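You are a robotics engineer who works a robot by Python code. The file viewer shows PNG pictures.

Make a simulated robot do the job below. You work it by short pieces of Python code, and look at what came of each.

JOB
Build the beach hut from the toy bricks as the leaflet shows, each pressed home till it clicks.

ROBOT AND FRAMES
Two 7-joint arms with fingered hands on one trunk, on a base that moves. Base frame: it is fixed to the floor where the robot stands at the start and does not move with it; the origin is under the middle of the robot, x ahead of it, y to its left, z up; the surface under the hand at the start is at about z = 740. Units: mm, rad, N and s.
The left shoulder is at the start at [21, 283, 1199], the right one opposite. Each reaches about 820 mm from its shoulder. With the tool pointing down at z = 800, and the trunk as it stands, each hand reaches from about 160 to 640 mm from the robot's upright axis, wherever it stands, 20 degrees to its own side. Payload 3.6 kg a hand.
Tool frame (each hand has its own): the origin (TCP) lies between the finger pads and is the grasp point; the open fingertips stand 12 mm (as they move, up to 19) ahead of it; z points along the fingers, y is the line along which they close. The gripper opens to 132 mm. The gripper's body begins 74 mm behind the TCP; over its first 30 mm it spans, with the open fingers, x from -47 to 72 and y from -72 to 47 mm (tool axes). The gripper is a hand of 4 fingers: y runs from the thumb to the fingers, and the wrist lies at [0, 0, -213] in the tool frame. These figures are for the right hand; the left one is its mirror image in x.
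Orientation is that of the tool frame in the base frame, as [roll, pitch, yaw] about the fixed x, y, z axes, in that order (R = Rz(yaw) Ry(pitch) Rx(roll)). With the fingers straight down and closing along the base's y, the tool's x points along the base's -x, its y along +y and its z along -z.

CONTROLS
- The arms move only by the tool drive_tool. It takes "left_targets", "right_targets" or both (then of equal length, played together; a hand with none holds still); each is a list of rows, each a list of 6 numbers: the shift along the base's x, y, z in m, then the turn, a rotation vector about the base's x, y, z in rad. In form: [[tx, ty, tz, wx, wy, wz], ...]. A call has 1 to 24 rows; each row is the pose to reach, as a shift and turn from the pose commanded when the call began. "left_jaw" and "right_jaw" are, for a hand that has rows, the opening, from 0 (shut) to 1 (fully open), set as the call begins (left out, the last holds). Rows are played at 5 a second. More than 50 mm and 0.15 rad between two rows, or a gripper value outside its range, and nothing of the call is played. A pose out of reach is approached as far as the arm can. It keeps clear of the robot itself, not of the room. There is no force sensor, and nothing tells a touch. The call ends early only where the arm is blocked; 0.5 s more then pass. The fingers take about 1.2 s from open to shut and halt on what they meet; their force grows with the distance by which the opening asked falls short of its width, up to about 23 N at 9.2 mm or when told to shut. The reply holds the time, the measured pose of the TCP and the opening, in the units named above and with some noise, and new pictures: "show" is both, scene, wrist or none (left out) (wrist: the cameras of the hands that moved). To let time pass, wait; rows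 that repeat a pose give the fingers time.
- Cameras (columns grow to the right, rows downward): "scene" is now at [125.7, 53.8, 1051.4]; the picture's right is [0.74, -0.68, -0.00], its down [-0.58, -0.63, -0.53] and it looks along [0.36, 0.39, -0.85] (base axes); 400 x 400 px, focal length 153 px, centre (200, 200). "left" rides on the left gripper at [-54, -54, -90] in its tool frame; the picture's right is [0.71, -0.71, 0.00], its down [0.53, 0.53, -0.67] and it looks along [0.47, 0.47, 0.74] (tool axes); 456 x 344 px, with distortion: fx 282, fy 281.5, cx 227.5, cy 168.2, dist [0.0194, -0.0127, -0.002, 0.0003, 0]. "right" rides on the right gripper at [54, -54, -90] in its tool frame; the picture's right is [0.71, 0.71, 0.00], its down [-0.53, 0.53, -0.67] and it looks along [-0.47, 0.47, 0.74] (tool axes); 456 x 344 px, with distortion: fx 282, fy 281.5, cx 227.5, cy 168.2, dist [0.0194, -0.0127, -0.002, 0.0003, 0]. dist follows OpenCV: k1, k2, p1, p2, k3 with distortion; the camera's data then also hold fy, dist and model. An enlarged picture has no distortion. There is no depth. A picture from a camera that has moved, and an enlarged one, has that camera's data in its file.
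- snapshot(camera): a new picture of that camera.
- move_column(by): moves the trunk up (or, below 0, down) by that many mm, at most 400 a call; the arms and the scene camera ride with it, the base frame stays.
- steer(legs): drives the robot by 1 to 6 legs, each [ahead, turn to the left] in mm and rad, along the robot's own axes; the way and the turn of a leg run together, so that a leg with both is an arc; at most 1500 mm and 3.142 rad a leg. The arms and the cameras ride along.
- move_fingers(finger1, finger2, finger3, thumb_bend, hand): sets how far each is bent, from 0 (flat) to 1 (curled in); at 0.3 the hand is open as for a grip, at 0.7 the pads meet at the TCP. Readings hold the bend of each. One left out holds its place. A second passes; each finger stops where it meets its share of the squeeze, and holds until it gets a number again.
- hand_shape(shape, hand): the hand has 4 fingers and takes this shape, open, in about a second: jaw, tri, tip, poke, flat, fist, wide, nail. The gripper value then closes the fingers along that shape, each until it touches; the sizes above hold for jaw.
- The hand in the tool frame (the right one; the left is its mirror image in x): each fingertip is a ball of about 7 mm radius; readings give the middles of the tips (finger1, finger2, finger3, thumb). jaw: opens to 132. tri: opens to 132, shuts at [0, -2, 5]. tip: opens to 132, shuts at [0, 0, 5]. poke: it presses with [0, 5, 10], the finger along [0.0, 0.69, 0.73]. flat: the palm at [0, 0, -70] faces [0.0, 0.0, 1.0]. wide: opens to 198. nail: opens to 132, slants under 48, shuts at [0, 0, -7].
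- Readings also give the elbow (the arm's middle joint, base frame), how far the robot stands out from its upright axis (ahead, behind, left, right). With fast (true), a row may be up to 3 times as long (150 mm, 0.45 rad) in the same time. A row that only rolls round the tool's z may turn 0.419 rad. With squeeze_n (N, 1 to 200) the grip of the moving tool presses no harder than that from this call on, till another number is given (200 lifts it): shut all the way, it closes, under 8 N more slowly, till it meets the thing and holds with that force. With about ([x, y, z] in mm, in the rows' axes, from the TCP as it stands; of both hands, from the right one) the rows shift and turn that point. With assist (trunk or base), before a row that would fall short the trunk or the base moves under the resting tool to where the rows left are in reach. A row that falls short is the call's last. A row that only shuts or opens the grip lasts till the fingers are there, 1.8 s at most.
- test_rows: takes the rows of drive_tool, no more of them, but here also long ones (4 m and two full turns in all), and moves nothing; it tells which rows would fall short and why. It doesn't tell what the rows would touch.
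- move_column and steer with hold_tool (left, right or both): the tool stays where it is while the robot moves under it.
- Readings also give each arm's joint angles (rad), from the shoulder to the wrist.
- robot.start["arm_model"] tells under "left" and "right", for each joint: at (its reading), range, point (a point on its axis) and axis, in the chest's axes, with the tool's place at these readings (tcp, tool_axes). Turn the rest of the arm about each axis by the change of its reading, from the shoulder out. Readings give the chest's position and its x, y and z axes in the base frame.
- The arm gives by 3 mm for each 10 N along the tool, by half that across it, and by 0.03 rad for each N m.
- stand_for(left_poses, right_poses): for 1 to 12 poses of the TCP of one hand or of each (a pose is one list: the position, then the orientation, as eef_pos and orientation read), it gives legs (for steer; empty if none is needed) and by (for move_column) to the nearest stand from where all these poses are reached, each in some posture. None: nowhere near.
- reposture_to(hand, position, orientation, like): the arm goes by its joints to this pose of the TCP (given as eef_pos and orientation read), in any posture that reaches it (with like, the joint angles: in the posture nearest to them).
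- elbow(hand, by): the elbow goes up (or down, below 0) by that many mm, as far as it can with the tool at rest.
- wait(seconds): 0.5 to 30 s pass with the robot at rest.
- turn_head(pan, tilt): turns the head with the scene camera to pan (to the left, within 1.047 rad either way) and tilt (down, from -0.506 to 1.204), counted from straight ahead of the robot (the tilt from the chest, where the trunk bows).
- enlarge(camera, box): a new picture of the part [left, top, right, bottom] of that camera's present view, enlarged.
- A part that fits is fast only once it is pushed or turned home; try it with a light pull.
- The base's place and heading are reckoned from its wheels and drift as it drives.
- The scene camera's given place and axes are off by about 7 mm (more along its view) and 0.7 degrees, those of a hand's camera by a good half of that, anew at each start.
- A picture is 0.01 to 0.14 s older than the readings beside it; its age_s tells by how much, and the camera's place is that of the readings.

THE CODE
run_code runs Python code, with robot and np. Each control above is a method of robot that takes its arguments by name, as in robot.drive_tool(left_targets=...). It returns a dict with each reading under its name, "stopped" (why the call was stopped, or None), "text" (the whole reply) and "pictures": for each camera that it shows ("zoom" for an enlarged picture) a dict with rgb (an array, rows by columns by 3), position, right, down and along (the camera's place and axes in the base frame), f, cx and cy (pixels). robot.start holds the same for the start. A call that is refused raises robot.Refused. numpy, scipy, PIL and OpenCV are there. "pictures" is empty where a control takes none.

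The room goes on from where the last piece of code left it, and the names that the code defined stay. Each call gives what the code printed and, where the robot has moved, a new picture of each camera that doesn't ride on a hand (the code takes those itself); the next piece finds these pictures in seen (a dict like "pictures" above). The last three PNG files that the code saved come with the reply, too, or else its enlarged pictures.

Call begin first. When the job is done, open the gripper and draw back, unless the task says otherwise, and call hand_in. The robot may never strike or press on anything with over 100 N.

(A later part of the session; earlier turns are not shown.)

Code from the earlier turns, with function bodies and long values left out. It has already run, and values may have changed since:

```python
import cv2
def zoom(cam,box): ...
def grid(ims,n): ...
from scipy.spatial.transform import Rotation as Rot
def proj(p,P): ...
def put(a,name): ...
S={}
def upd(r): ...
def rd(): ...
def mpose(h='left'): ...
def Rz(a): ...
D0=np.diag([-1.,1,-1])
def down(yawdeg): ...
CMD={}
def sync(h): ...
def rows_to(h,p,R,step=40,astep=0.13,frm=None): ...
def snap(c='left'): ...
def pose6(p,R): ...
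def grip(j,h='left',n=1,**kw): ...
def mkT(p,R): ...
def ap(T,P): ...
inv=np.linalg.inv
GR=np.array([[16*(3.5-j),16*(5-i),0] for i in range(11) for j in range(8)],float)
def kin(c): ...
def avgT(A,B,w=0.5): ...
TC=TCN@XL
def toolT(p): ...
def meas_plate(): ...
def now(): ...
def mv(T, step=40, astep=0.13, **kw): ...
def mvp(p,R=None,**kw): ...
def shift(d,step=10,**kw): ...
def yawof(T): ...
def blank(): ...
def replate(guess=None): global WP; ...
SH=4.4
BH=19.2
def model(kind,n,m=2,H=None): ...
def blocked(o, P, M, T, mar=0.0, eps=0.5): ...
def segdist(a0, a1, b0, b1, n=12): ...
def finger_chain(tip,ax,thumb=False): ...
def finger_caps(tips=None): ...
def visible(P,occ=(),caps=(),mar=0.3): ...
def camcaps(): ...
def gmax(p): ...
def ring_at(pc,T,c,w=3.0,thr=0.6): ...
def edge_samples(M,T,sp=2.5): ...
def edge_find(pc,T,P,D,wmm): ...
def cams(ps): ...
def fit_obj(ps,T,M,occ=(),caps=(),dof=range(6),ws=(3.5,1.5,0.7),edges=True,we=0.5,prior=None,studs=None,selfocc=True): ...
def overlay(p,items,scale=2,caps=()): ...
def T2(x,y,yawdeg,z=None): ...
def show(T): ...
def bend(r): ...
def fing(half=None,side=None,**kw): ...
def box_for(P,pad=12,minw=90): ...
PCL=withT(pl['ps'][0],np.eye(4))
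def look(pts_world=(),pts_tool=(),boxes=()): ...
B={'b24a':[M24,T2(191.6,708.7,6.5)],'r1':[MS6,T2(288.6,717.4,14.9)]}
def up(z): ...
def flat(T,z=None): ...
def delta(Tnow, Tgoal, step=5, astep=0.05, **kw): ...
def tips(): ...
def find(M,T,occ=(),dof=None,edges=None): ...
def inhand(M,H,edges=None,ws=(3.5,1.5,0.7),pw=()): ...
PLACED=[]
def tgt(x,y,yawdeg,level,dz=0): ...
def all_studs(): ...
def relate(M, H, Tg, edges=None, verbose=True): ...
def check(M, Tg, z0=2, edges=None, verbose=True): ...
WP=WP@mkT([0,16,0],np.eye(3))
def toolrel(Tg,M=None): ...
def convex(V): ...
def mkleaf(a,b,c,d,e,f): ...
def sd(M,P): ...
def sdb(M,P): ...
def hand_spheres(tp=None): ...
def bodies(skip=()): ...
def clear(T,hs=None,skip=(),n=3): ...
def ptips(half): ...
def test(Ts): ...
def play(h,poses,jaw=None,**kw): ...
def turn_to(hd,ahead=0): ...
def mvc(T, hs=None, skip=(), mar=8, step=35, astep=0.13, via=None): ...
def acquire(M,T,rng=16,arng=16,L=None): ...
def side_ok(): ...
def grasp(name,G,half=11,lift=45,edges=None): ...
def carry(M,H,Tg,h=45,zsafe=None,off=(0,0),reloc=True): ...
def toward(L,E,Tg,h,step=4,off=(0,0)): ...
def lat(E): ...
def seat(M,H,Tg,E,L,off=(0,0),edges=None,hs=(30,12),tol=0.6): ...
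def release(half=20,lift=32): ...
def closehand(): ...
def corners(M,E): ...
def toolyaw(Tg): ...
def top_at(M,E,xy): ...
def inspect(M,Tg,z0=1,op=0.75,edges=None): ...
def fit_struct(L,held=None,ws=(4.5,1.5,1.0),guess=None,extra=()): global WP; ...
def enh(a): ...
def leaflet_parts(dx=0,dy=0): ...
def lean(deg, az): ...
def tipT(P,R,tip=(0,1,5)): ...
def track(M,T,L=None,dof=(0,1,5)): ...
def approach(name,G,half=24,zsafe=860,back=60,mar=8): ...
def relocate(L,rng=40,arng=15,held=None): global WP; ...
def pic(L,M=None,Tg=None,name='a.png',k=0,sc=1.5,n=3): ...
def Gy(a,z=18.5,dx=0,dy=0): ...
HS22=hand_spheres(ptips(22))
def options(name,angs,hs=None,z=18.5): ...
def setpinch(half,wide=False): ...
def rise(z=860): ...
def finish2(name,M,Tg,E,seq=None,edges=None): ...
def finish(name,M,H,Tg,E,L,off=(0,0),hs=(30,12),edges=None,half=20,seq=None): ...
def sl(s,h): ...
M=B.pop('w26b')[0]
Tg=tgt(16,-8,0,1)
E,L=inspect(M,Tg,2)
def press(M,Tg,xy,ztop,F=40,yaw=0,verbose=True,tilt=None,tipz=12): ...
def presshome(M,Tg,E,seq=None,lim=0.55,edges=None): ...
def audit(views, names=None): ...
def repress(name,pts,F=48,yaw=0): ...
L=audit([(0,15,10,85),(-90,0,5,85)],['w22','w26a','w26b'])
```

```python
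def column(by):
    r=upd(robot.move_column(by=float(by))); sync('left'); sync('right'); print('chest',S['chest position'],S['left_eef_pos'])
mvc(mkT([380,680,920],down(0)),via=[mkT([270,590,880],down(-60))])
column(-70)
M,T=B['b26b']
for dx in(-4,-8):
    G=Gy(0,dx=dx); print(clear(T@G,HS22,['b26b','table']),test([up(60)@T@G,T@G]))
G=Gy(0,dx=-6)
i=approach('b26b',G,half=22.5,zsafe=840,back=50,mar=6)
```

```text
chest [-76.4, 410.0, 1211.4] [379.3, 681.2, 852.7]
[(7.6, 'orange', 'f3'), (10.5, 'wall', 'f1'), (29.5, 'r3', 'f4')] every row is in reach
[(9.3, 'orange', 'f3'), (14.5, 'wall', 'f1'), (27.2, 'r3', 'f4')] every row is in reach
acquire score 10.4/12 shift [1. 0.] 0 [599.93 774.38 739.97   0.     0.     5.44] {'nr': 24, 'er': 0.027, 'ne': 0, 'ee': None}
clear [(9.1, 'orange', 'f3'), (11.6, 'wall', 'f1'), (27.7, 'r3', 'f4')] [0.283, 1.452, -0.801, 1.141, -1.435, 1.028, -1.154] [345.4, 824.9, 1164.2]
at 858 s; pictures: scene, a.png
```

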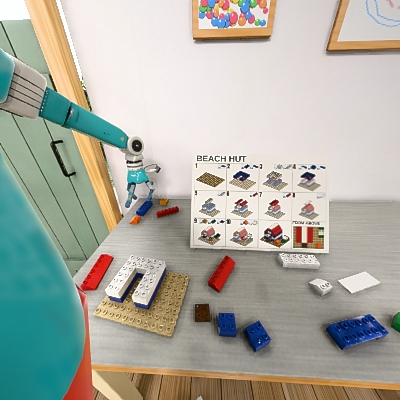

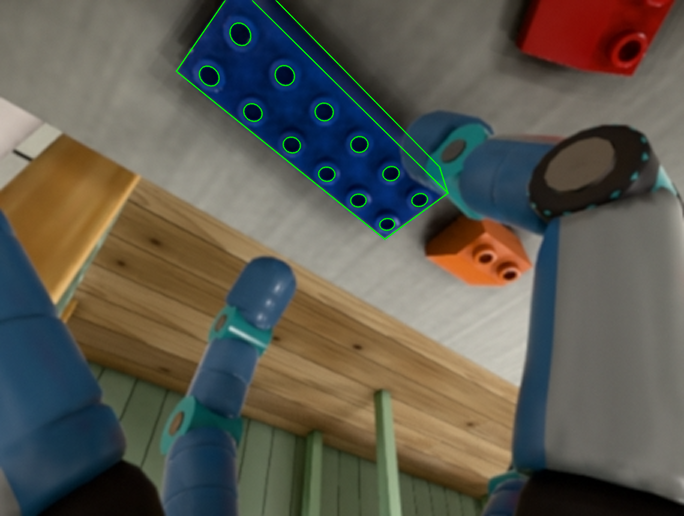

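```python
def presshome(M,Tg,E,seq=None,lim=0.45,edges=None):
    n=M['n']
    if seq is None: seq={6:[(19,0,49),(-27,0,49),(24,0,46)],4:[(10,0,47),(-14,0,46),(12,0,44)],2:[(0,0,45)]}[n]
    yw=toolyaw(Tg); closehand()
    for j,(x,y,F) in enumerate(seq):
        zt=top_at(M,E,(x,y)) if j<2 else top_at(M,np.eye(4),(x,y))+0.5
        press(M,Tg,(x,y),zt,F=F,yaw=yw)
    for k in range(4):
        E,L=inspect(M,Tg,0.6,edges=edges); c,z_=corners(M,E)
        if z_.max()<lim or k==3 or (k>0 and z_.max()<0.6): break
        w=np.maximum(z_-z_.min()*0.5,0)**2; xy=(c[:,:2]*w[:,None]).sum(0)/w.sum(); xy=np.clip(xy,[-(8*n-16)-6*(n==2),-7],[8*n-16+6*(n==2),7])
        grip(0.0); rd(); print('fix at',np.round(xy)); press(M,Tg,xy,top_at(M,E,xy),F=48,yaw=yw)
    return E,L
H=grasp('b26b',G); M=B.pop('b26b')[0]
mvc(mkT([450,740,830],down(-30)),step=20)
column(130)
Tg=tgt(48,24,-90,2)
print(test([WP@up(60)@Tg@inv(H),WP@Tg@inv(H)]))
mvc(mkT([340,640,890],down(-90)),step=25)
E,H,L=carry(M,H,Tg,h=30,zsafe=860); print(S['left_joint angles'])
```

```text
at grasp [-0.35 -0.18 -0.54 -0.01  0.13 -0.31] 24 0.034
tips [[-0.1, 20.3, 5.1], [-0.2, -19.7, 5.0]]
in hand [  -6.31   -0.67   18.24  178.94    0.38 -179.44] {'nr': 12, 'er': 0.012, 'ne': 0, 'ee': None}
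chest [-78.6, 410.7, 1340.6] [450.1, 741.5, 958.6]
every row is in reach
relocate [(15.6, 0.0, 0.0, 0.5), (14.7, -16.0, 0.0, 0.0), (11.2, 16.0, 0.0, 0.5)]
E [ 0.46  0.47 29.5   0.49  0.77  0.18] hand [  -6.44   -0.76   18.37  178.89    0.83 -179.47] 12 0.011 None | struct 14 0.035
[0.014, 1.215, -0.972, 2.075, -2.492, 1.04, -1.487]
at 876 s; pictures: scene, b.png, c.png
```

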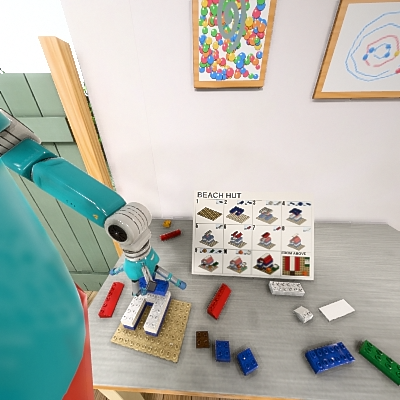

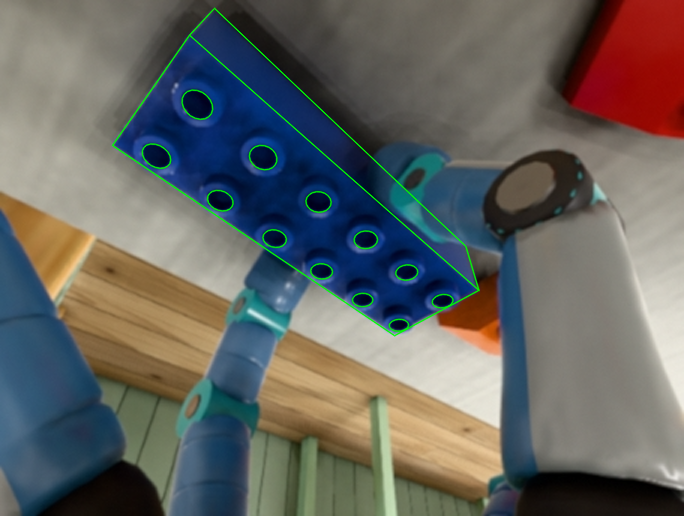

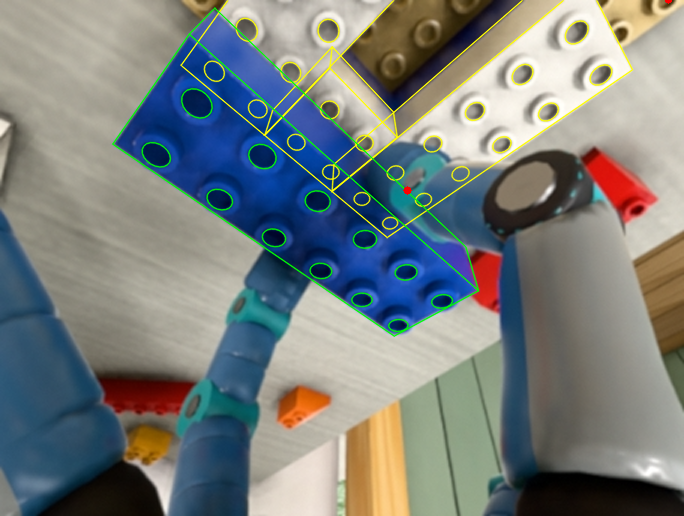

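```python
finish('b26b',M,H,Tg,E,L,hs=(12,))
```

```text
E [ 0.4  -0.47 12.3  -0.02 -0.48 -0.35] hand [  -6.45   -0.75   18.36  178.87    0.86 -179.46] 12 0.016 None | struct 9 0.023
E [-0.64  0.39  7.23 -0.09  0.05  0.17] hand [  -6.46   -0.75   18.36  178.83    0.85 -179.46] 12 0.015 None | struct 9 0.02
E [ 0.1  -0.52  5.95 -0.48  0.01  0.24] hand [  -6.46   -0.75   18.36  178.83    0.86 -179.46] 12 0.016 None | struct 7 0.02
E [ 0.08  0.12  4.3   0.38  0.09 -0.03] hand [  -6.21   -1.12   17.66  178.79    0.47 -179.56] 12 0.015 None | struct 8 0.024
E [ 0.11  0.11  4.03  0.28 -0.11 -0.06] hand [  -6.05   -0.48   16.45  179.19    1.06 -179.48] 12 0.017 None | struct 8 0.022
E [0.   0.11 3.75 0.08 0.01 0.02] hand [  -6.15   -0.82   16.12  179.15    0.61 -179.47] 12 0.013 None | struct 10 0.03
open [[0.7, 28.0, 5.5], [0.1, -28.4, 4.7]]
check [ 0.14  0.04  4.08  0.08 -0.32 -0.07] 24 0.027 None | struct 12 0.036
press [[-0.5, 1.2, 0.8], [0.5, 1.0, -0.6, 17], [1.4, 0.8, -2.2, 33], [1.2, 0.8, -2.6, 50]]
press [[0.3, -0.2, 0.7], [0.1, -0.3, -0.3, 18], [-0.5, -0.1, -3.1, 31], [-0.2, -0.1, -3.3, 50]]
press [[-0.3, 0.7, 1.1], [-0.0, 0.9, 0.1, 18], [0.1, -0.4, -0.7, 37], [0.2, -0.6, -1.0, 47]]
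check [ 0.1   0.07  0.52  0.18 -0.07 -0.02] 24 0.035 None | struct 15 0.051
   corner heights [0.45 0.49 0.55 0.59]
fix at [13.  1.]
press [[-0.3, 0.3, 1.1], [-0.0, 0.9, 0.4, 19], [-0.0, 1.0, 0.2, 40], [0.0, 1.0, 0.0, 49]]
check [ 0.13  0.04  0.59  0.16 -0.11 -0.09] 24 0.039 None | struct 15 0.053
   corner heights [0.49 0.54 0.65 0.69]
fix at [17.  1.]
press [[-0.5, -0.5, 0.4], [-0.6, -0.7, -0.4, 19], [-0.6, -0.7, -0.8, 39], [-0.6, -0.7, -1.0, 49]]
check [ 0.03  0.17  0.45  0.51  0.17 -0.04] 24 0.042 None | struct 16 0.056
   corner heights [0.5  0.64 0.26 0.4 ]
fix at [-25.   3.]
press [[0.5, 0.2, 1.5], [0.6, 0.4, 1.1, 20], [0.6, 0.7, 1.0, 42], [0.7, 0.7, 0.7, 49]]
check [ 0.14  0.06  0.59  0.2  -0.3  -0.07] 24 0.035 None | struct 15 0.046
   corner heights [0.36 0.42 0.77 0.83]
Traceback (most recent call last):
  File "code84", line 2, in <module>
    finish('b26b',M,H,Tg,E,L,hs=(12,))
    ~~~~~~^^^^^^^^^^^^^^^^^^^^^^^^^^^^
  File "code73", line 12, in finish
    finish2(name,M,Tg,E,seq,edges)
    ~~~~~~~^^^^^^^^^^^^^^^^^^^^^^^
  File "code73", line 4, in finish2
    assert corners(M,E)[1].max()<0.6
           ^^^^^^^^^^^^^^^^^^^^^^^^^
AssertionError
at 974 s; pictures: scene, a.png
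```

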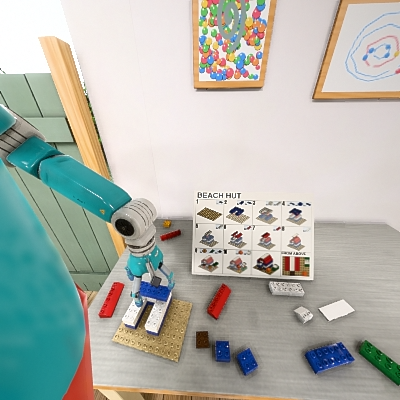

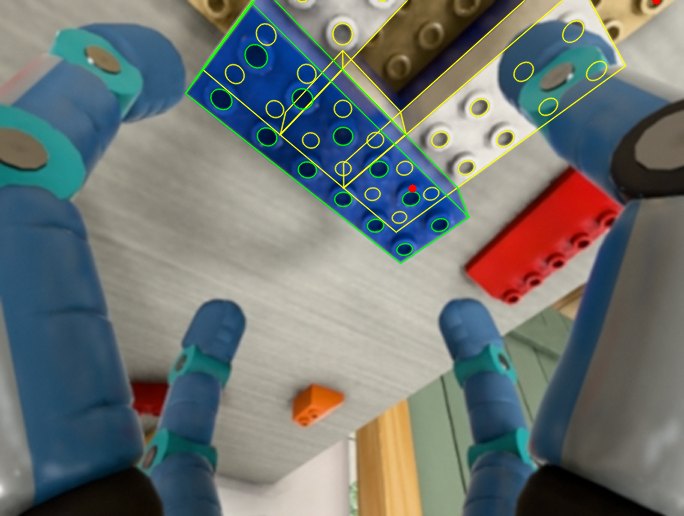

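```python
PLACED.append(('b26b',M,Tg))
shift([0,0,20])
L=audit([(0,25,0,105),(90,35,30,105),(-135,-5,10,105)],['b26b','w26a','w26b']); pic(L)
mvc(WP@mkT([48,24,105],down(-90))); closehand(); repress('b26b',[(0,0)],F=50)
shift([0,0,25])
L=audit([(0,25,0,105),(90,35,30,105),(-135,-5,10,105)],['b26b','w26a','w26b'])
```

```text
view 0 47 0.084 [263.51 566.41 750.25   0.15   0.02   0.68]
    w26a 17 0.069 [-0.06 -0.17  0.07 -0.04]
    w26b 16 0.074 [ 0.15  0.01  0.09 -0.05]
    b26b 24 0.063 [0.31 0.23 0.61 0.54]
view 90 58 0.118 [264.46 566.97 751.09  -0.15  -0.06   0.79]
    w26a 12 0.069 [-0.28 -0.13 -0.44 -0.29]
    w26b 14 0.085 [-0.    0.1  -0.38 -0.27]
    b26b 24 0.081 [ 0.64  0.43  0.05 -0.16]
Traceback (most recent call last):
  File "code85", line 4, in <module>
    L=audit([(0,25,0,105),(90,35,30,105),(-135,-5,10,105)],['b26b','w26a','w26b']); pic(L)
  File "code80", line 39, in audit
    mvc(WP@mkT([dx,dy,dz],down(yw)))
    ~~~^^^^^^^^^^^^^^^^^^^^^^^^^^^^^
  File "code47", line 26, in mvc
    return play('left',rows)
  File "code47", line 11, in play
    sync(h); raise RuntimeError([l for l in r['text'].split('\n') if 'short' in l or 'block' in l or 'stop' in l],r['stopped'])
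             ^^^^^^^^^^^^^^^^^^^^^^^^^^^^^^^^^^^^^^^^^^^^^^^^^^^^^^^^^^^^^^^^^^^^^^^^^^^^^^^^^^^^^^^^^^^^^^^^^^^^^^^^^^^^^^^^^^
RuntimeError: (['left hand out of reach, approached as far as the arm can: row 19 (row 19: joint 5, 7 at its end (1 is at the shoulder); short by 5.0 mm and 0.14 rad)'], None)
at 987 s; pictures: scene, 1815_zoom.png, 1816_zoom.png, 1817_zoom.png
```

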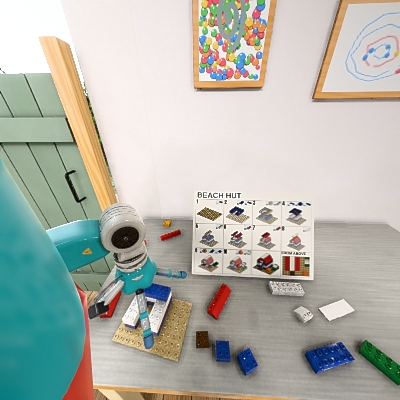

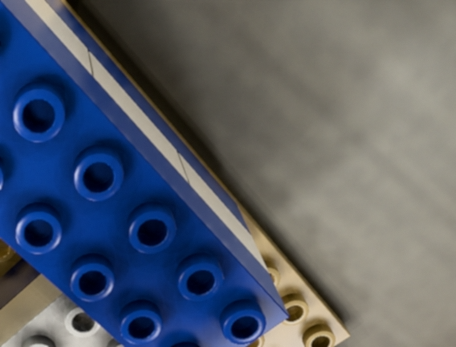

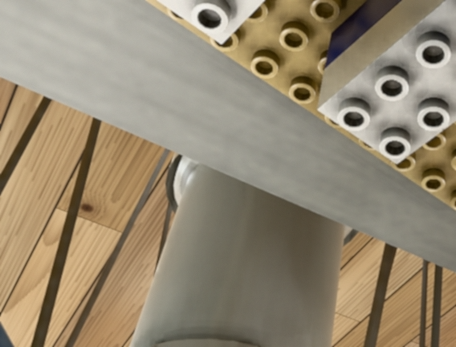

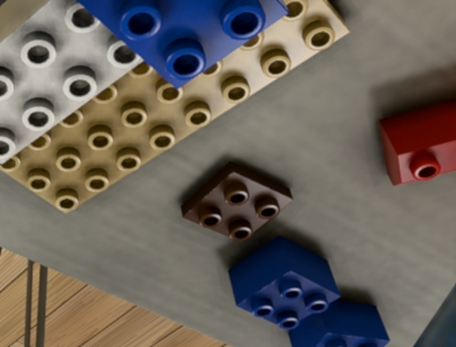

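```python
print(S['left_joint angles'],S['left_elbow'],S['left_eef_pos'])
def unwind_via(cur,T,j7):
    # extra waypoints if the short turn would run joint 7 toward its end
    w=Rot.from_matrix(T[:3,:3]@cur[:3,:3].T).as_rotvec()[2]
    if abs(j7+w)>2.9 and abs(j7+w-np.sign(w)*2*np.pi)<abs(j7+w):
        w2=w-np.sign(w)*2*np.pi
        return [mkT(cur[:3,3]+(T[:3,3]-cur[:3,3])*f,Rz(w2*f)@cur[:3,:3]) for f in(0.25,0.5,0.75)],w2
    return [],w
def mvc(T,hs=None,skip=(),mar=8,step=35,astep=0.13,via=None):
    sync('left'); rows=[]; f=CMD['left']; j7=S['left_joint angles'][6]
    for V in list(via or [])+[T]:
        ex,w=unwind_via(mkT(*f),V,j7); j7+=w
        for V2 in ex+[V]: rows+=rows_to('left',V2[:3,3],V2[:3,:3],step,astep,frm=f); f=rows[-1]
    hs=hs or hand_spheres()
    for p,R in rows:
        c=clear(mkT(p,R),hs,skip,1)[0]
        if c[0]<mar: raise RuntimeError(('too close',c,np.round(p)))
    return play('left',rows)
mvc(WP@mkT([30,24,110],down(100))); mvc(WP@mkT([48,24,105],down(0))); print(S['left_joint angles'],S['left_elbow'])
closehand(); repress('b26b',[(0,0)],F=50,yaw=90)
shift([0,0,25])
L=audit([(0,25,0,105),(-60,15,0,105)],['b26b','w26a','w26b']); print(S['left_joint angles'],S['left_elbow']); blank()
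```

```text
[-0.508, 0.326, -0.096, 2.203, -2.854, 1.665, 3.021] [52.3, 777.8, 1071.6] [262.8, 578.6, 854.4]
[0.056, 1.239, -0.951, 2.131, -2.417, 1.112, 0.068] [300.6, 835.1, 1220.3]
press [[-0.3, -1.2, 1.8], [-0.8, -1.1, 1.2, 20], [-0.8, -1.1, 0.7, 40], [0.5, 0.2, -0.4, 48]]
view 0 47 0.079 [265.8  565.54 750.66   0.19   0.01   0.56]
    w26a 17 0.075 [-0.07 -0.19 -0.1  -0.22]
    w26b 17 0.079 [ 0.09 -0.06 -0.03 -0.17]
    b26b 23 0.06 [0.25 0.14 0.52 0.41]
view -60 25 0.096 [265.55 566.59 751.38   0.08  -0.15   0.56]
    w26a 17 0.091 [-0.17 -0.25 -0.32 -0.39]
    w26b 17 0.073 [-0.03 -0.13 -0.6  -0.7 ]
    b26b 24 0.075 [ 0.06 -0.02  0.04 -0.04]
[0.262, 1.229, -1.25, 2.204, -2.515, 1.103, -0.745] [331.3, 804.5, 1220.4]
at 1017 s; pictures: scene, z.png
```

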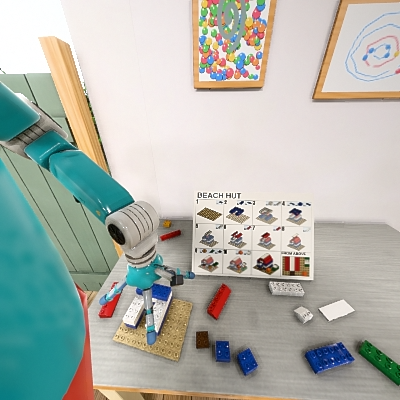

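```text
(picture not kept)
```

```python
def sideview(az,P,dist=55,zt=800,ln=30,boxw=76,pts=None,name='a.png'):
    # camera on the side az (deg) of the plate-frame point P
    Pw=ap(WP,P); a=np.radians(az); R=lean(ln,az)@down(az+45)
    T=mkT([Pw[0]+dist*np.cos(a),Pw[1]+dist*np.sin(a),zt],R)
    cur=mkT(*mpose()); zs=max(cur[2,3],zt+60)
    mvc(T,via=[mkT([cur[0,3],cur[1,3],zs],cur[:3,:3]),mkT([T[0,3],T[1,3],zs],R)],step=25)
    return seams(pts or [P],boxw,name)
def seams(pts,boxw=76,name='a.png'):
    rd(); p=snap(); Wc=toolT(p)@TC; ims=[]
    for Q in pts:
        uv=proj(PCL,ap(inv(Wc)@WP,Q)); h=boxw*344/456
        l=int(np.clip(uv[0]-boxw/2,0,456-boxw)); t=int(np.clip(uv[1]-h/2,0,344-h))
        ims.append(cv2.resize(zoom('left',[l,t,l+boxw,int(t+h)])['rgb'],(684,516),interpolation=cv2.INTER_CUBIC))
    ims.append(cv2.resize(p['rgb'],(684,516),interpolation=cv2.INTER_CUBIC))
    put(grid(ims,2),name); return p
zl=lambda k:-SH+k*BH
sideview(-90,[30,-24,zl(2)],pts=[[48,-24,zl(2)],[40,-24,zl(1)],[-16,-24,zl(0.5)]],zt=805); print(S['left_joint angles'])
```

```text
[0.592, 0.642, -1.379, 1.593, -2.238, 1.646, -0.534]
at 1020 s; pictures: scene, a.png
```

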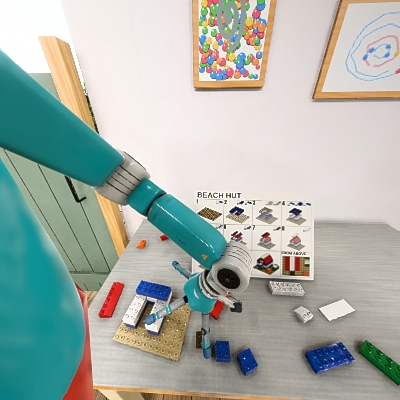

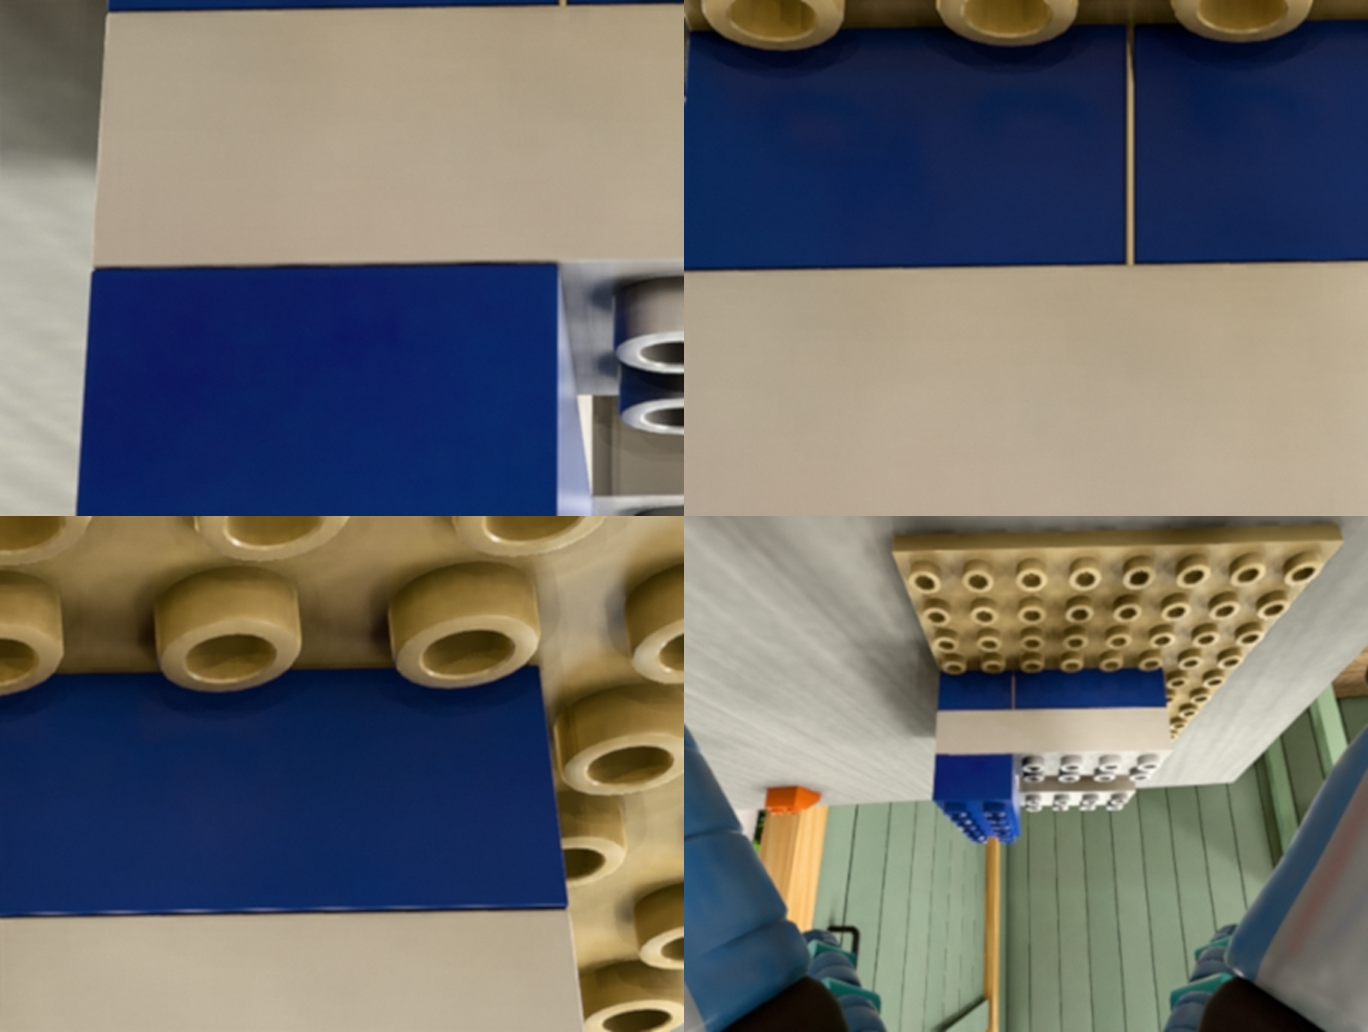

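```python
rise(880); mvc(WP@mkT([48,0,105],down(0))); closehand(); repress('b26b',[(32,0)],F=45,yaw=90)
shift([0,0,30]); upd(robot.hand_shape(shape='wide',hand='left')); rd()
sideview(-90,[30,-24,zl(2)],pts=[[48,-24,zl(2)]],zt=805)
sideview(90,[30,72,zl(2)],pts=[[48,72,zl(2)],[40,72,zl(1)],[-16,72,zl(0.5)]],zt=805,name='b.png'); print(S['left_joint angles'])
```

```text
press [[-0.8, -0.6, 1.3], [0.5, -0.8, 0.4, 19], [0.5, -0.7, 0.1, 39], [0.5, -0.7, 0.0, 46]]
[-0.569, 1.258, -0.592, 1.721, -1.091, 0.281, 0.686]
at 1052 s; pictures: scene, a.png, b.png
```

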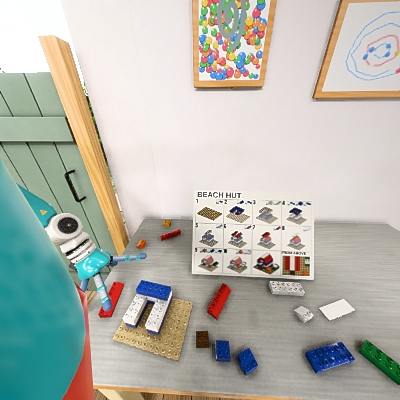

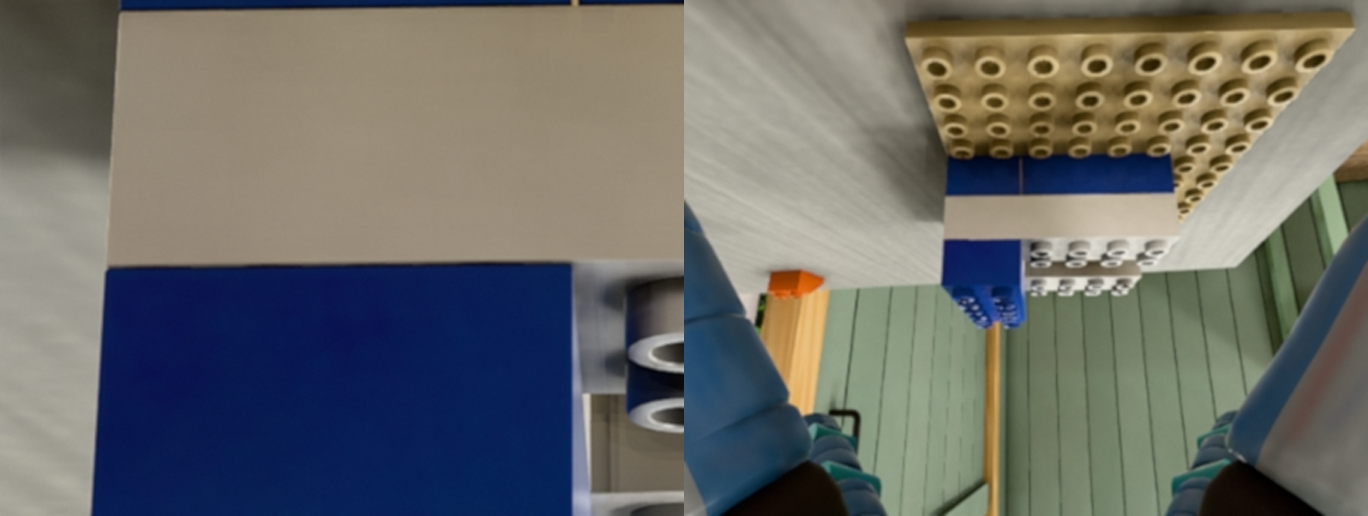

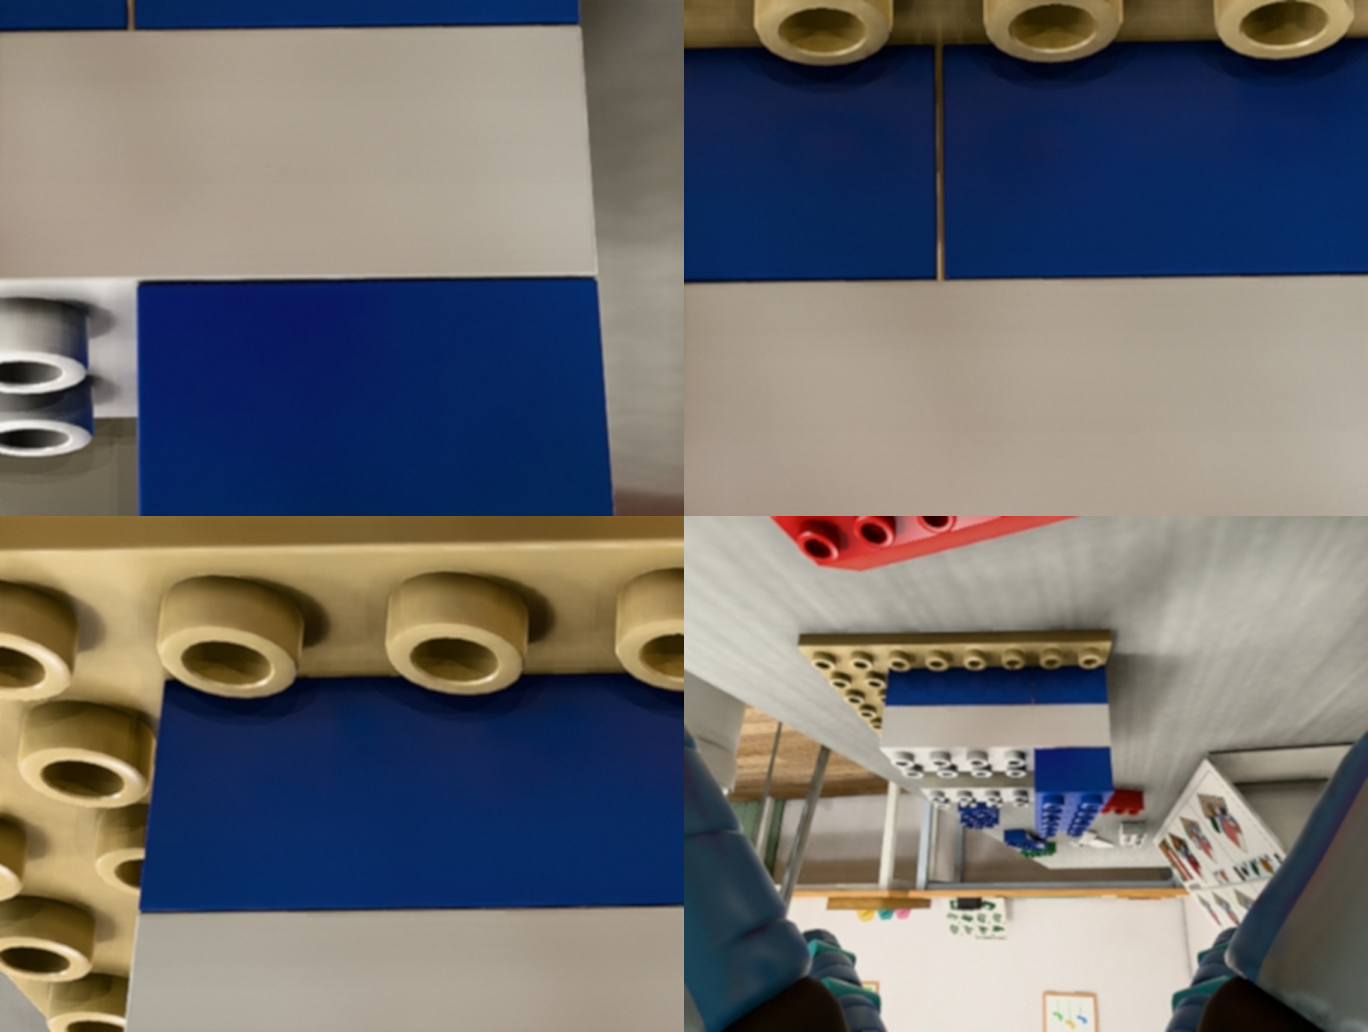

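```python
rise(870); mvc(mkT([260,560,890],down(0)),via=[mkT([280,680,880],down(90))]); print(S['left_joint angles'])
options('b22a',[0,90,-90]); options('b22b',[0,90,-90])
HSE=hand_spheres(ptips(55))
options('arch',[90,-90],HSE); blank()
```

```text
[1.091, 1.152, -2.224, 2.327, 0.476, -0.892, -2.208]
b22a 0 yaw 10 [(-3.6, 'b22b', 'f4'), (6.7, 'brown', 'f2'), (7.7, 'r2', 'f1')] every row is in reach
b22a 90 yaw 100 [(18.8, 'plate', 'f1'), (23.4, 'r2', 'f4'), (28.7, 'b22b', 'f3')] every row is in reach
b22a -90 yaw -80 [(18.8, 'plate', 'f3'), (19.0, 'r2', 'f2'), (28.7, 'b22b', 'f1')] left hand would fall short: row 2 (row 2: joint 3, 7 at its end (1 is at the shoulder); short by 11.0 mm and 0
b22b 0 yaw 33 [(4.9, 'b22a', 'f2'), (23.6, 'r2', 'f1'), (59.7, 'brown', 'f2')] every row is in reach
b22b 90 yaw 123 [(14.2, 'b22a', 'f4'), (43.9, 'arch', 'f3'), (54.2, 'r2', 'f4')] every row is in reach
b22b -90 yaw -57 [(13.1, 'b22a', 'f2'), (43.9, 'arch', 'f1'), (51.5, 'r2', 'f2')] every row is in reach
arch 90 yaw -156 [(10.2, 'green', 'f2'), (15.6, 'wslope', 'f3'), (38.4, 'w26c', 'f3')] left hand would fall short: row 1, 2 (row 1: joint 3, 7 at its end (1 is at the shoulder); short by 217.0 mm a
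arch -90 yaw 25 [(14.0, 'green', 'f4'), (15.6, 'wslope', 'f1'), (38.4, 'w26c', 'f1')] left hand would fall short: row 2 (row 2: the arm would meet the robot's body; short by 50.0 mm and 0.0 rad; t
at 1058 s; pictures: scene, z.png
```

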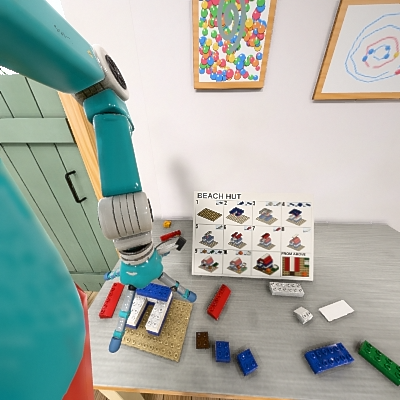

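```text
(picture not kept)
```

```python
mvc(mkT([270,620,960],down(0)),mar=20) if test([mkT([270,620,960],down(0))]).startswith('every') else print('skip')
p_,R_=mpose(); print(p_)
r=upd(robot.reposture_to(hand='left',position=[float(v) for v in p_],orientation=[float(v) for v in Rot.from_matrix(R_).as_euler('xyz')],like=[0.1,1.4,-0.95,2.3,-2.2,1.1,0.0]))
sync('left'); print(S['left_joint angles'],S['left_elbow'],S['left_eef_pos'])
options('b22b',[0,90,-90]); options('arch',[90,-90],HSE); blank()
```

```text
skip
[262.3 558.8 889.7]
[0.087, 1.194, -1.002, 2.33, -2.508, 1.286, 0.229] [310.2, 824.5, 1206.8] [262.8, 558.4, 889.3]
b22b 0 yaw 33 [(4.9, 'b22a', 'f2'), (23.6, 'r2', 'f1'), (59.7, 'brown', 'f2')] every row is in reach
b22b 90 yaw 123 [(14.2, 'b22a', 'f4'), (43.9, 'arch', 'f3'), (54.2, 'r2', 'f4')] every row is in reach
b22b -90 yaw -57 [(13.1, 'b22a', 'f2'), (43.9, 'arch', 'f1'), (51.5, 'r2', 'f2')] every row is in reach
arch 90 yaw -156 [(10.2, 'green', 'f2'), (15.6, 'wslope', 'f3'), (38.4, 'w26c', 'f3')] left hand would fall short: row 2 (row 2: the arm would meet the robot's body; short by 48.0 mm and 0.0 rad; t
arch -90 yaw 25 [(14.0, 'green', 'f4'), (15.6, 'wslope', 'f1'), (38.4, 'w26c', 'f1')] left hand would fall short: row 2 (row 2: the arm would meet the robot's body; short by 57.0 mm and 0.0 rad; t
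at 1063 s; pictures: scene, z.png
```

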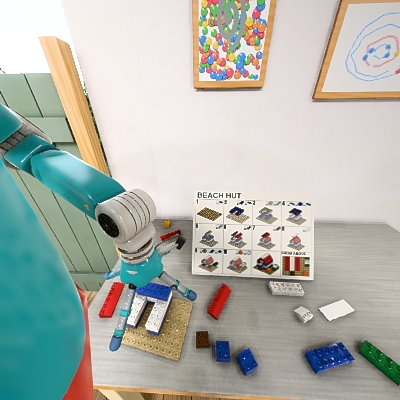

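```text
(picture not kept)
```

```python
GAP=0.25
for nm,args in dict(M24=('brick',4),M26=('brick',6),M22=('brick',2),MA=('arch',6),MT=('tile',6),MP=('plate',2),MS6=('slope',6),MS2=('slope',2)).items():
    globals()[nm].update(model(*args))
G=Gy(-90)
i=approach('b22b',G,half=22.5,zsafe=870)
assert i['nr']>=6
H=grasp('b22b',G); M=B.pop('b22b')[0]
Tg=tgt(16,56,90,2)
E,H,L=carry(M,H,Tg,h=36,zsafe=880,off=(-3,0))
print(clear(WP@up(3)@Tg@inv(H),hand_spheres(ptips(21.5))))
```

```text
acquire score 3.6/4 shift [1. 0.] 1 [237.23 323.24 739.58   0.     0.    34.27] {'nr': 8, 'er': 0.055, 'ne': 0, 'ee': None}
clear [(11.6, 'b22a', 'f2'), (46.9, 'arch', 'f1'), (49.2, 'r2', 'f2')] [0.632, 0.485, -1.346, 1.672, -2.417, 1.351, -0.579] [329.9, 582.0, 1119.6]
at grasp [-0.83  0.72  0.5  -0.11 -0.13 -0.21] 8 0.06
tips [[0.4, 21.7, 5.6], [0.0, -19.5, 6.6]]
in hand [ -0.7   -1.06  18.36 179.98   0.43  90.02] {'nr': 4, 'er': 0.006, 'ne': 0, 'ee': None}
relocate [(24.3, 0.0, -1.0, 0.0), (17.7, 0.0, 15.0, 0.0), (17.5, -16.0, -1.0, 0.0)]
E [ 1.32  2.67 35.36 -0.08  0.48  0.04] hand [ -0.61  -0.86  18.28 179.47   0.23  89.85] 4 0.01 None | struct 36 0.063
[(7.7, 'b26b', 'f4'), (13.4, 'w26a', 'f2'), (15.1, 'w22', 'f4')]
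at 1084 s; pictures: scene, a.png, b.png, c.png
```

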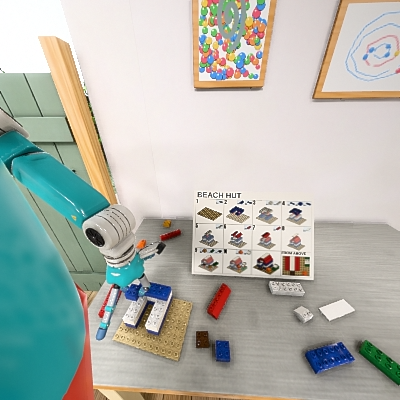

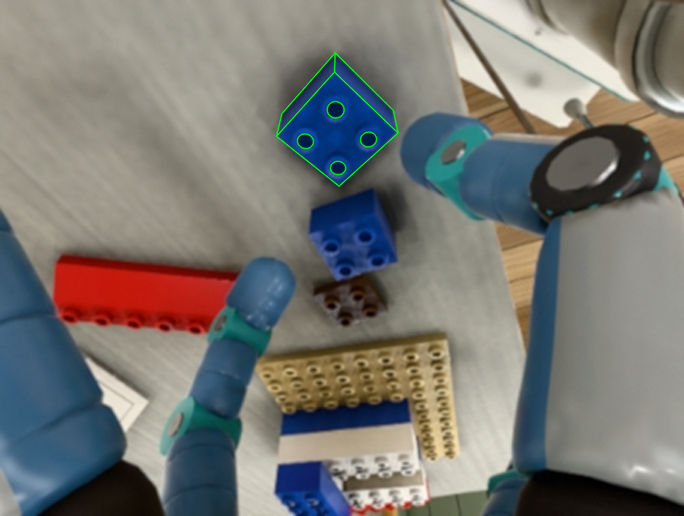

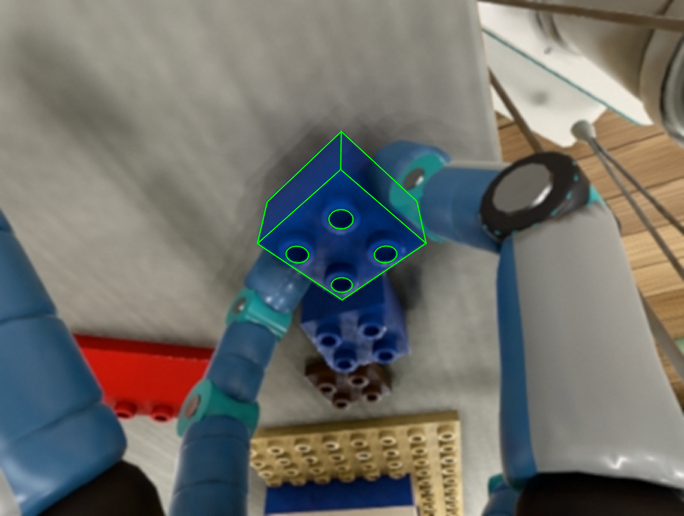

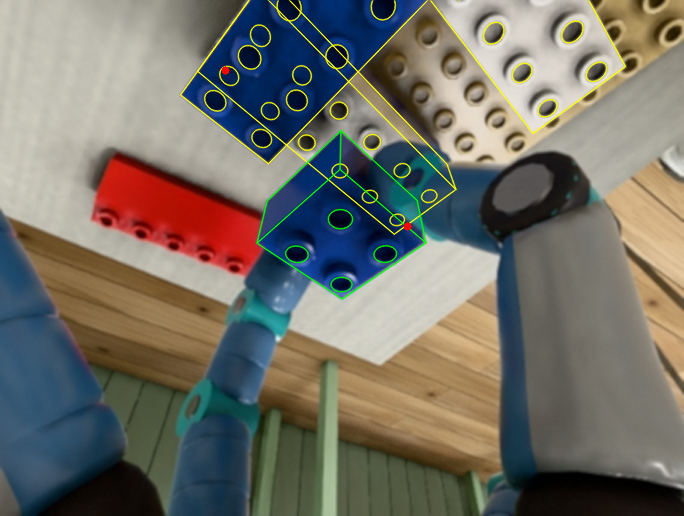

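```python
finish('b22b',M,H,Tg,E,L,off=(-3,0),hs=(28,12))
pic(L,M,name='d.png')
rise(880)
options('b22a',[0,90,-90])
```

```text
E [-0.51  3.41 26.25 -0.27  0.16  0.07] hand [ -0.61  -0.86  18.29 179.45   0.22  89.84] 4 0.007 None | struct 24 0.065
E [-0.48  1.85 12.82 -0.14  0.12  0.12] hand [ -0.6   -0.86  18.28 179.42   0.28  89.82] 4 0.008 None | struct 26 0.045
E [ 0.99  0.8   7.32  0.4  -0.23 -0.32] hand [ -0.59  -0.84  18.27 179.45   0.25  89.86] 4 0.008 None | struct 28 0.051
E [-0.85  0.39  6.12 -0.04  0.07  0.26] hand [ -0.63  -0.88  18.33 179.45   0.27  89.82] 4 0.009 None | struct 29 0.041
E [-0.14  0.2   5.57 -0.06  0.01 -0.28] hand [ -0.61  -0.86  18.3  179.49   0.22  89.86] 4 0.005 None | struct 30 0.047
E [ 0.06  0.29  3.41 -0.28  0.06  0.11] hand [ -0.84  -0.91  18.21 179.43  -0.02  89.81] 4 0.007 None | struct 30 0.05
open [[-0.4, 28.2, 4.2], [0.4, -29.7, 4.4]]
check [-0.    0.25  3.68 -0.59 -1.27 -0.06] 8 0.04 None | struct 28 0.068
press [[-0.4, -0.6, 1.0], [-2.0, 0.5, -1.8, 12], [-1.0, 0.0, -4.1, 26], [-0.9, 0.0, -4.4, 46]]
check [ 0.11  0.29 -0.3   0.13 -0.11  0.17] 8 0.04 None | struct 36 0.067
   corner heights [-0.33 -0.3  -0.3  -0.27]
b22a 0 yaw 10 [(6.7, 'brown', 'f2'), (7.7, 'r2', 'f1'), (51.9, 'plate', 'f2')] every row is in reach
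b22a 90 yaw 100 [(18.6, 'plate', 'f1'), (23.5, 'r2', 'f4'), (34.6, 'brown', 'f4')] every row is in reach
b22a -90 yaw -80 [(18.6, 'plate', 'f3'), (19.2, 'r2', 'f2'), (34.6, 'brown', 'f2')] every row is in reach
at 1117 s; pictures: scene, a.png, d.png
```

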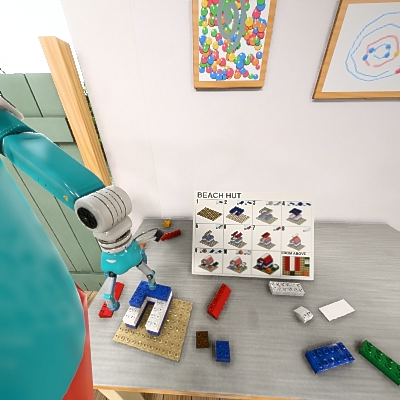

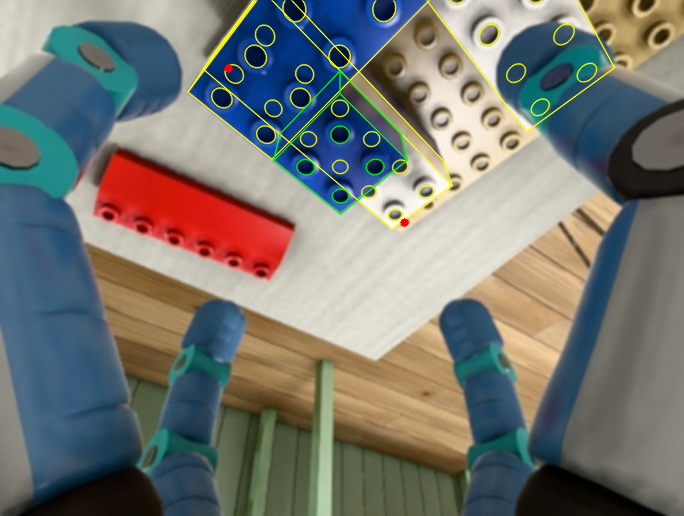

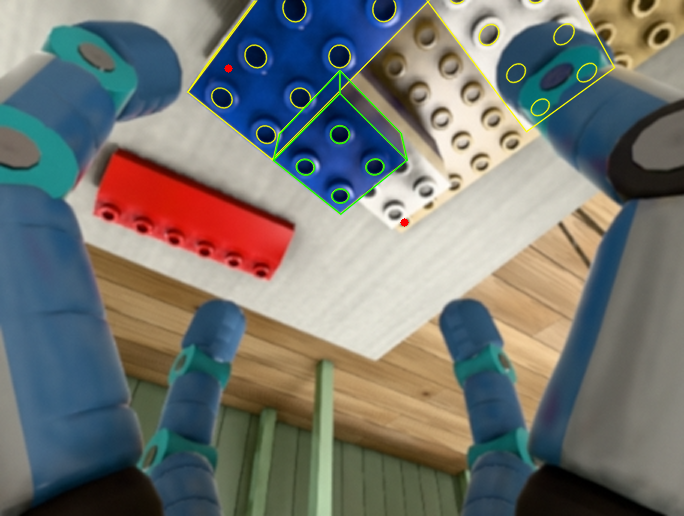

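```python
G=Gy(-90)
i=approach('b22a',G,half=22.5,zsafe=880)
assert i['nr']>=6
H=grasp('b22a',G); M=B.pop('b22a')[0]
Tg=tgt(16,-8,90,2)
E,H,L=carry(M,H,Tg,h=36,zsafe=880,off=(-3,0))
print(clear(WP@up(3)@Tg@inv(H),hand_spheres(ptips(21))))
```

```text
acquire score 3.5/4 shift [1. 3.] 1 [241.73 379.71 739.96  -0.     0.    10.57] {'nr': 8, 'er': 0.068, 'ne': 0, 'ee': None}
clear [(16.1, 'r2', 'f2'), (19.9, 'plate', 'f3'), (30.7, 'brown', 'f2')] [0.609, 0.644, -1.412, 1.819, -2.436, 1.29, -0.932] [348.6, 626.7, 1131.8]
at grasp [-1.1   0.72 -0.25 -0.05 -0.05 -0.23] 8 0.057
tips [[-0.3, 21.4, 6.6], [0.4, -20.6, 5.8]]
in hand [ -0.88  -0.87  18.48 179.76   0.25  90.12] {'nr': 4, 'er': 0.011, 'ne': 0, 'ee': None}
relocate [(41.2, 0.0, 0.0, 0.0), (31.9, 16.0, 0.0, 0.0), (31.1, 0.0, 16.0, 0.0)]
E [ 1.02  3.   35.41  0.31  0.19  0.27] hand [ -1.07  -0.93  18.69 179.71   0.28  89.91] 4 0.009 None | struct 66 0.067
[(1.6, 'b22b', 'f2'), (7.1, 'b26b', 'f2'), (12.9, 'w26b', 'f2')]
at 1145 s; pictures: scene, a.png, b.png, c.png
```

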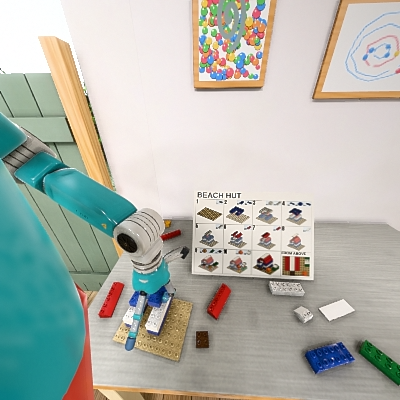

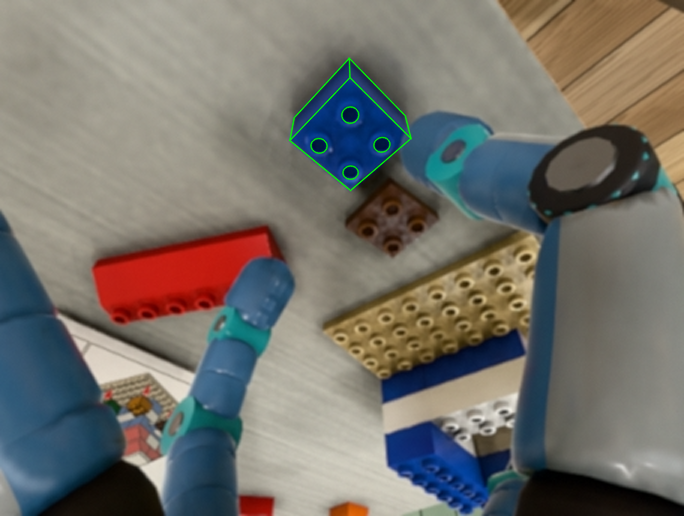

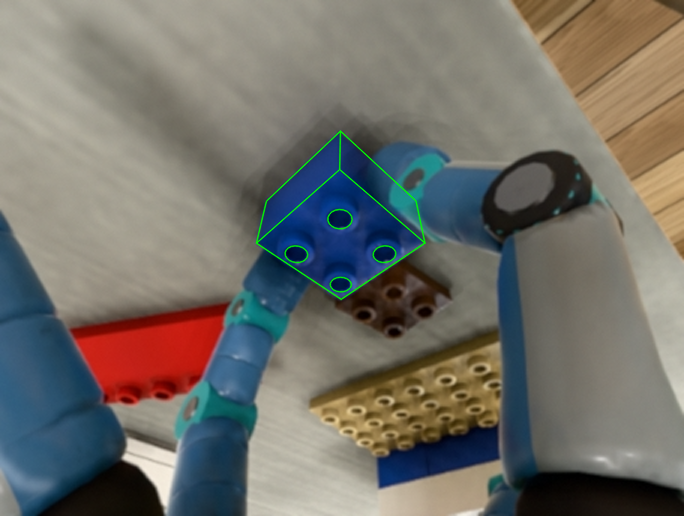

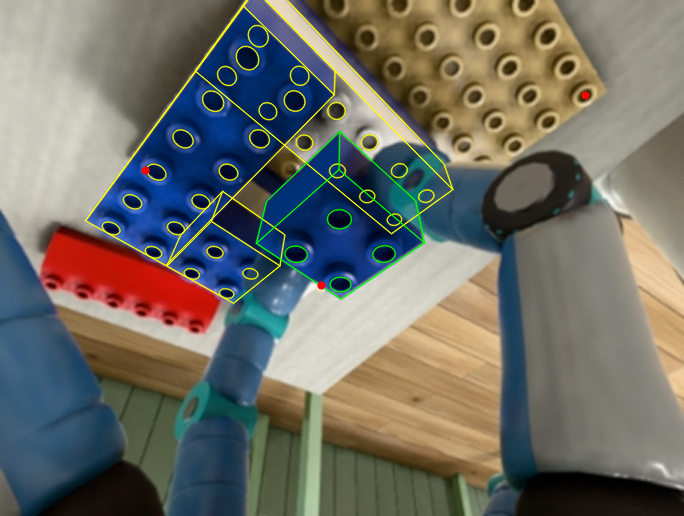

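```python
finish('b22a',M,H,Tg,E,L,off=(-3,0),hs=(28,12))
rise(880); mvc(mkT([280,420,890],down(0)))
for k,G_ in[('arch',Gy(-90)),('w26c',Gy(180)),('green',Gy(0)),('tile',Gy(180)),('wslope',Gy(-90))]:
    T=B[k][1]@G_; print(k,robot.stand_for(left_poses=[pose6(T[:3,3],T[:3,:3]),pose6(T[:3,3]+[0,0,70],T[:3,:3])])['text'].replace('\n',' '))
print(S['robot x, y, heading'],S['trunk travel left (down, up)'])
```

```text
E [-0.9   2.75 27.87 -0.21  0.05 -0.26] hand [ -1.06  -0.91  18.67 179.74   0.25  89.92] 4 0.011 None | struct 64 0.075
E [-0.04  4.07 12.98 -0.2   0.01  0.28] hand [ -1.05  -0.9   18.65 179.7    0.23  89.91] 4 0.01 None | struct 62 0.074
E [-0.11  1.91  8.23  0.23  0.13 -0.22] hand [ -0.95  -0.83  18.52 179.64   0.13  89.97] 4 0.004 None | struct 73 0.066
E [ 0.02  0.24  5.68 -0.22  0.01 -0.18] hand [ -0.94  -0.82  18.51 179.63   0.14  89.94] 4 0.005 None | struct 70 0.063
E [0.18 0.32 3.26 0.69 0.1  0.18] hand [ -0.89  -0.99  18.32 179.57   1.01  89.94] 4 0.007 None | struct 70 0.063
open [[0.2, 27.7, 5.1], [0.1, -28.0, 6.7]]
check [ 0.08  0.2   3.26  0.62 -0.33  0.04] 8 0.036 None | struct 65 0.058
press [[-0.6, -0.5, 0.5], [-0.9, -0.3, -2.8, 10], [-0.9, -0.0, -3.2, 31], [-0.9, -0.0, -3.4, 46]]
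check [ 0.12  0.17 -0.15  0.05 -0.04 -0.04] 8 0.041 None | struct 74 0.065
   corner heights [-0.17 -0.15 -0.16 -0.14]
arch legs: [[75.0, 0.0]] by: -200.0
w26c legs: [[150.0, 0.0]] by: -100.0
green legs: [[0.0, -0.464], [167.7, 0.0], [0.0, 0.464]] by: -200.0
tile legs: [[0.0, -0.464], [167.7, 0.0], [0.0, 0.464]] by: -200.0
wslope legs: [[75.0, 0.0]] by: -200.0
[-76.4, 411.3, -0.652] [-618.0, 58.0]
at 1177 s; pictures: scene, a.png
```

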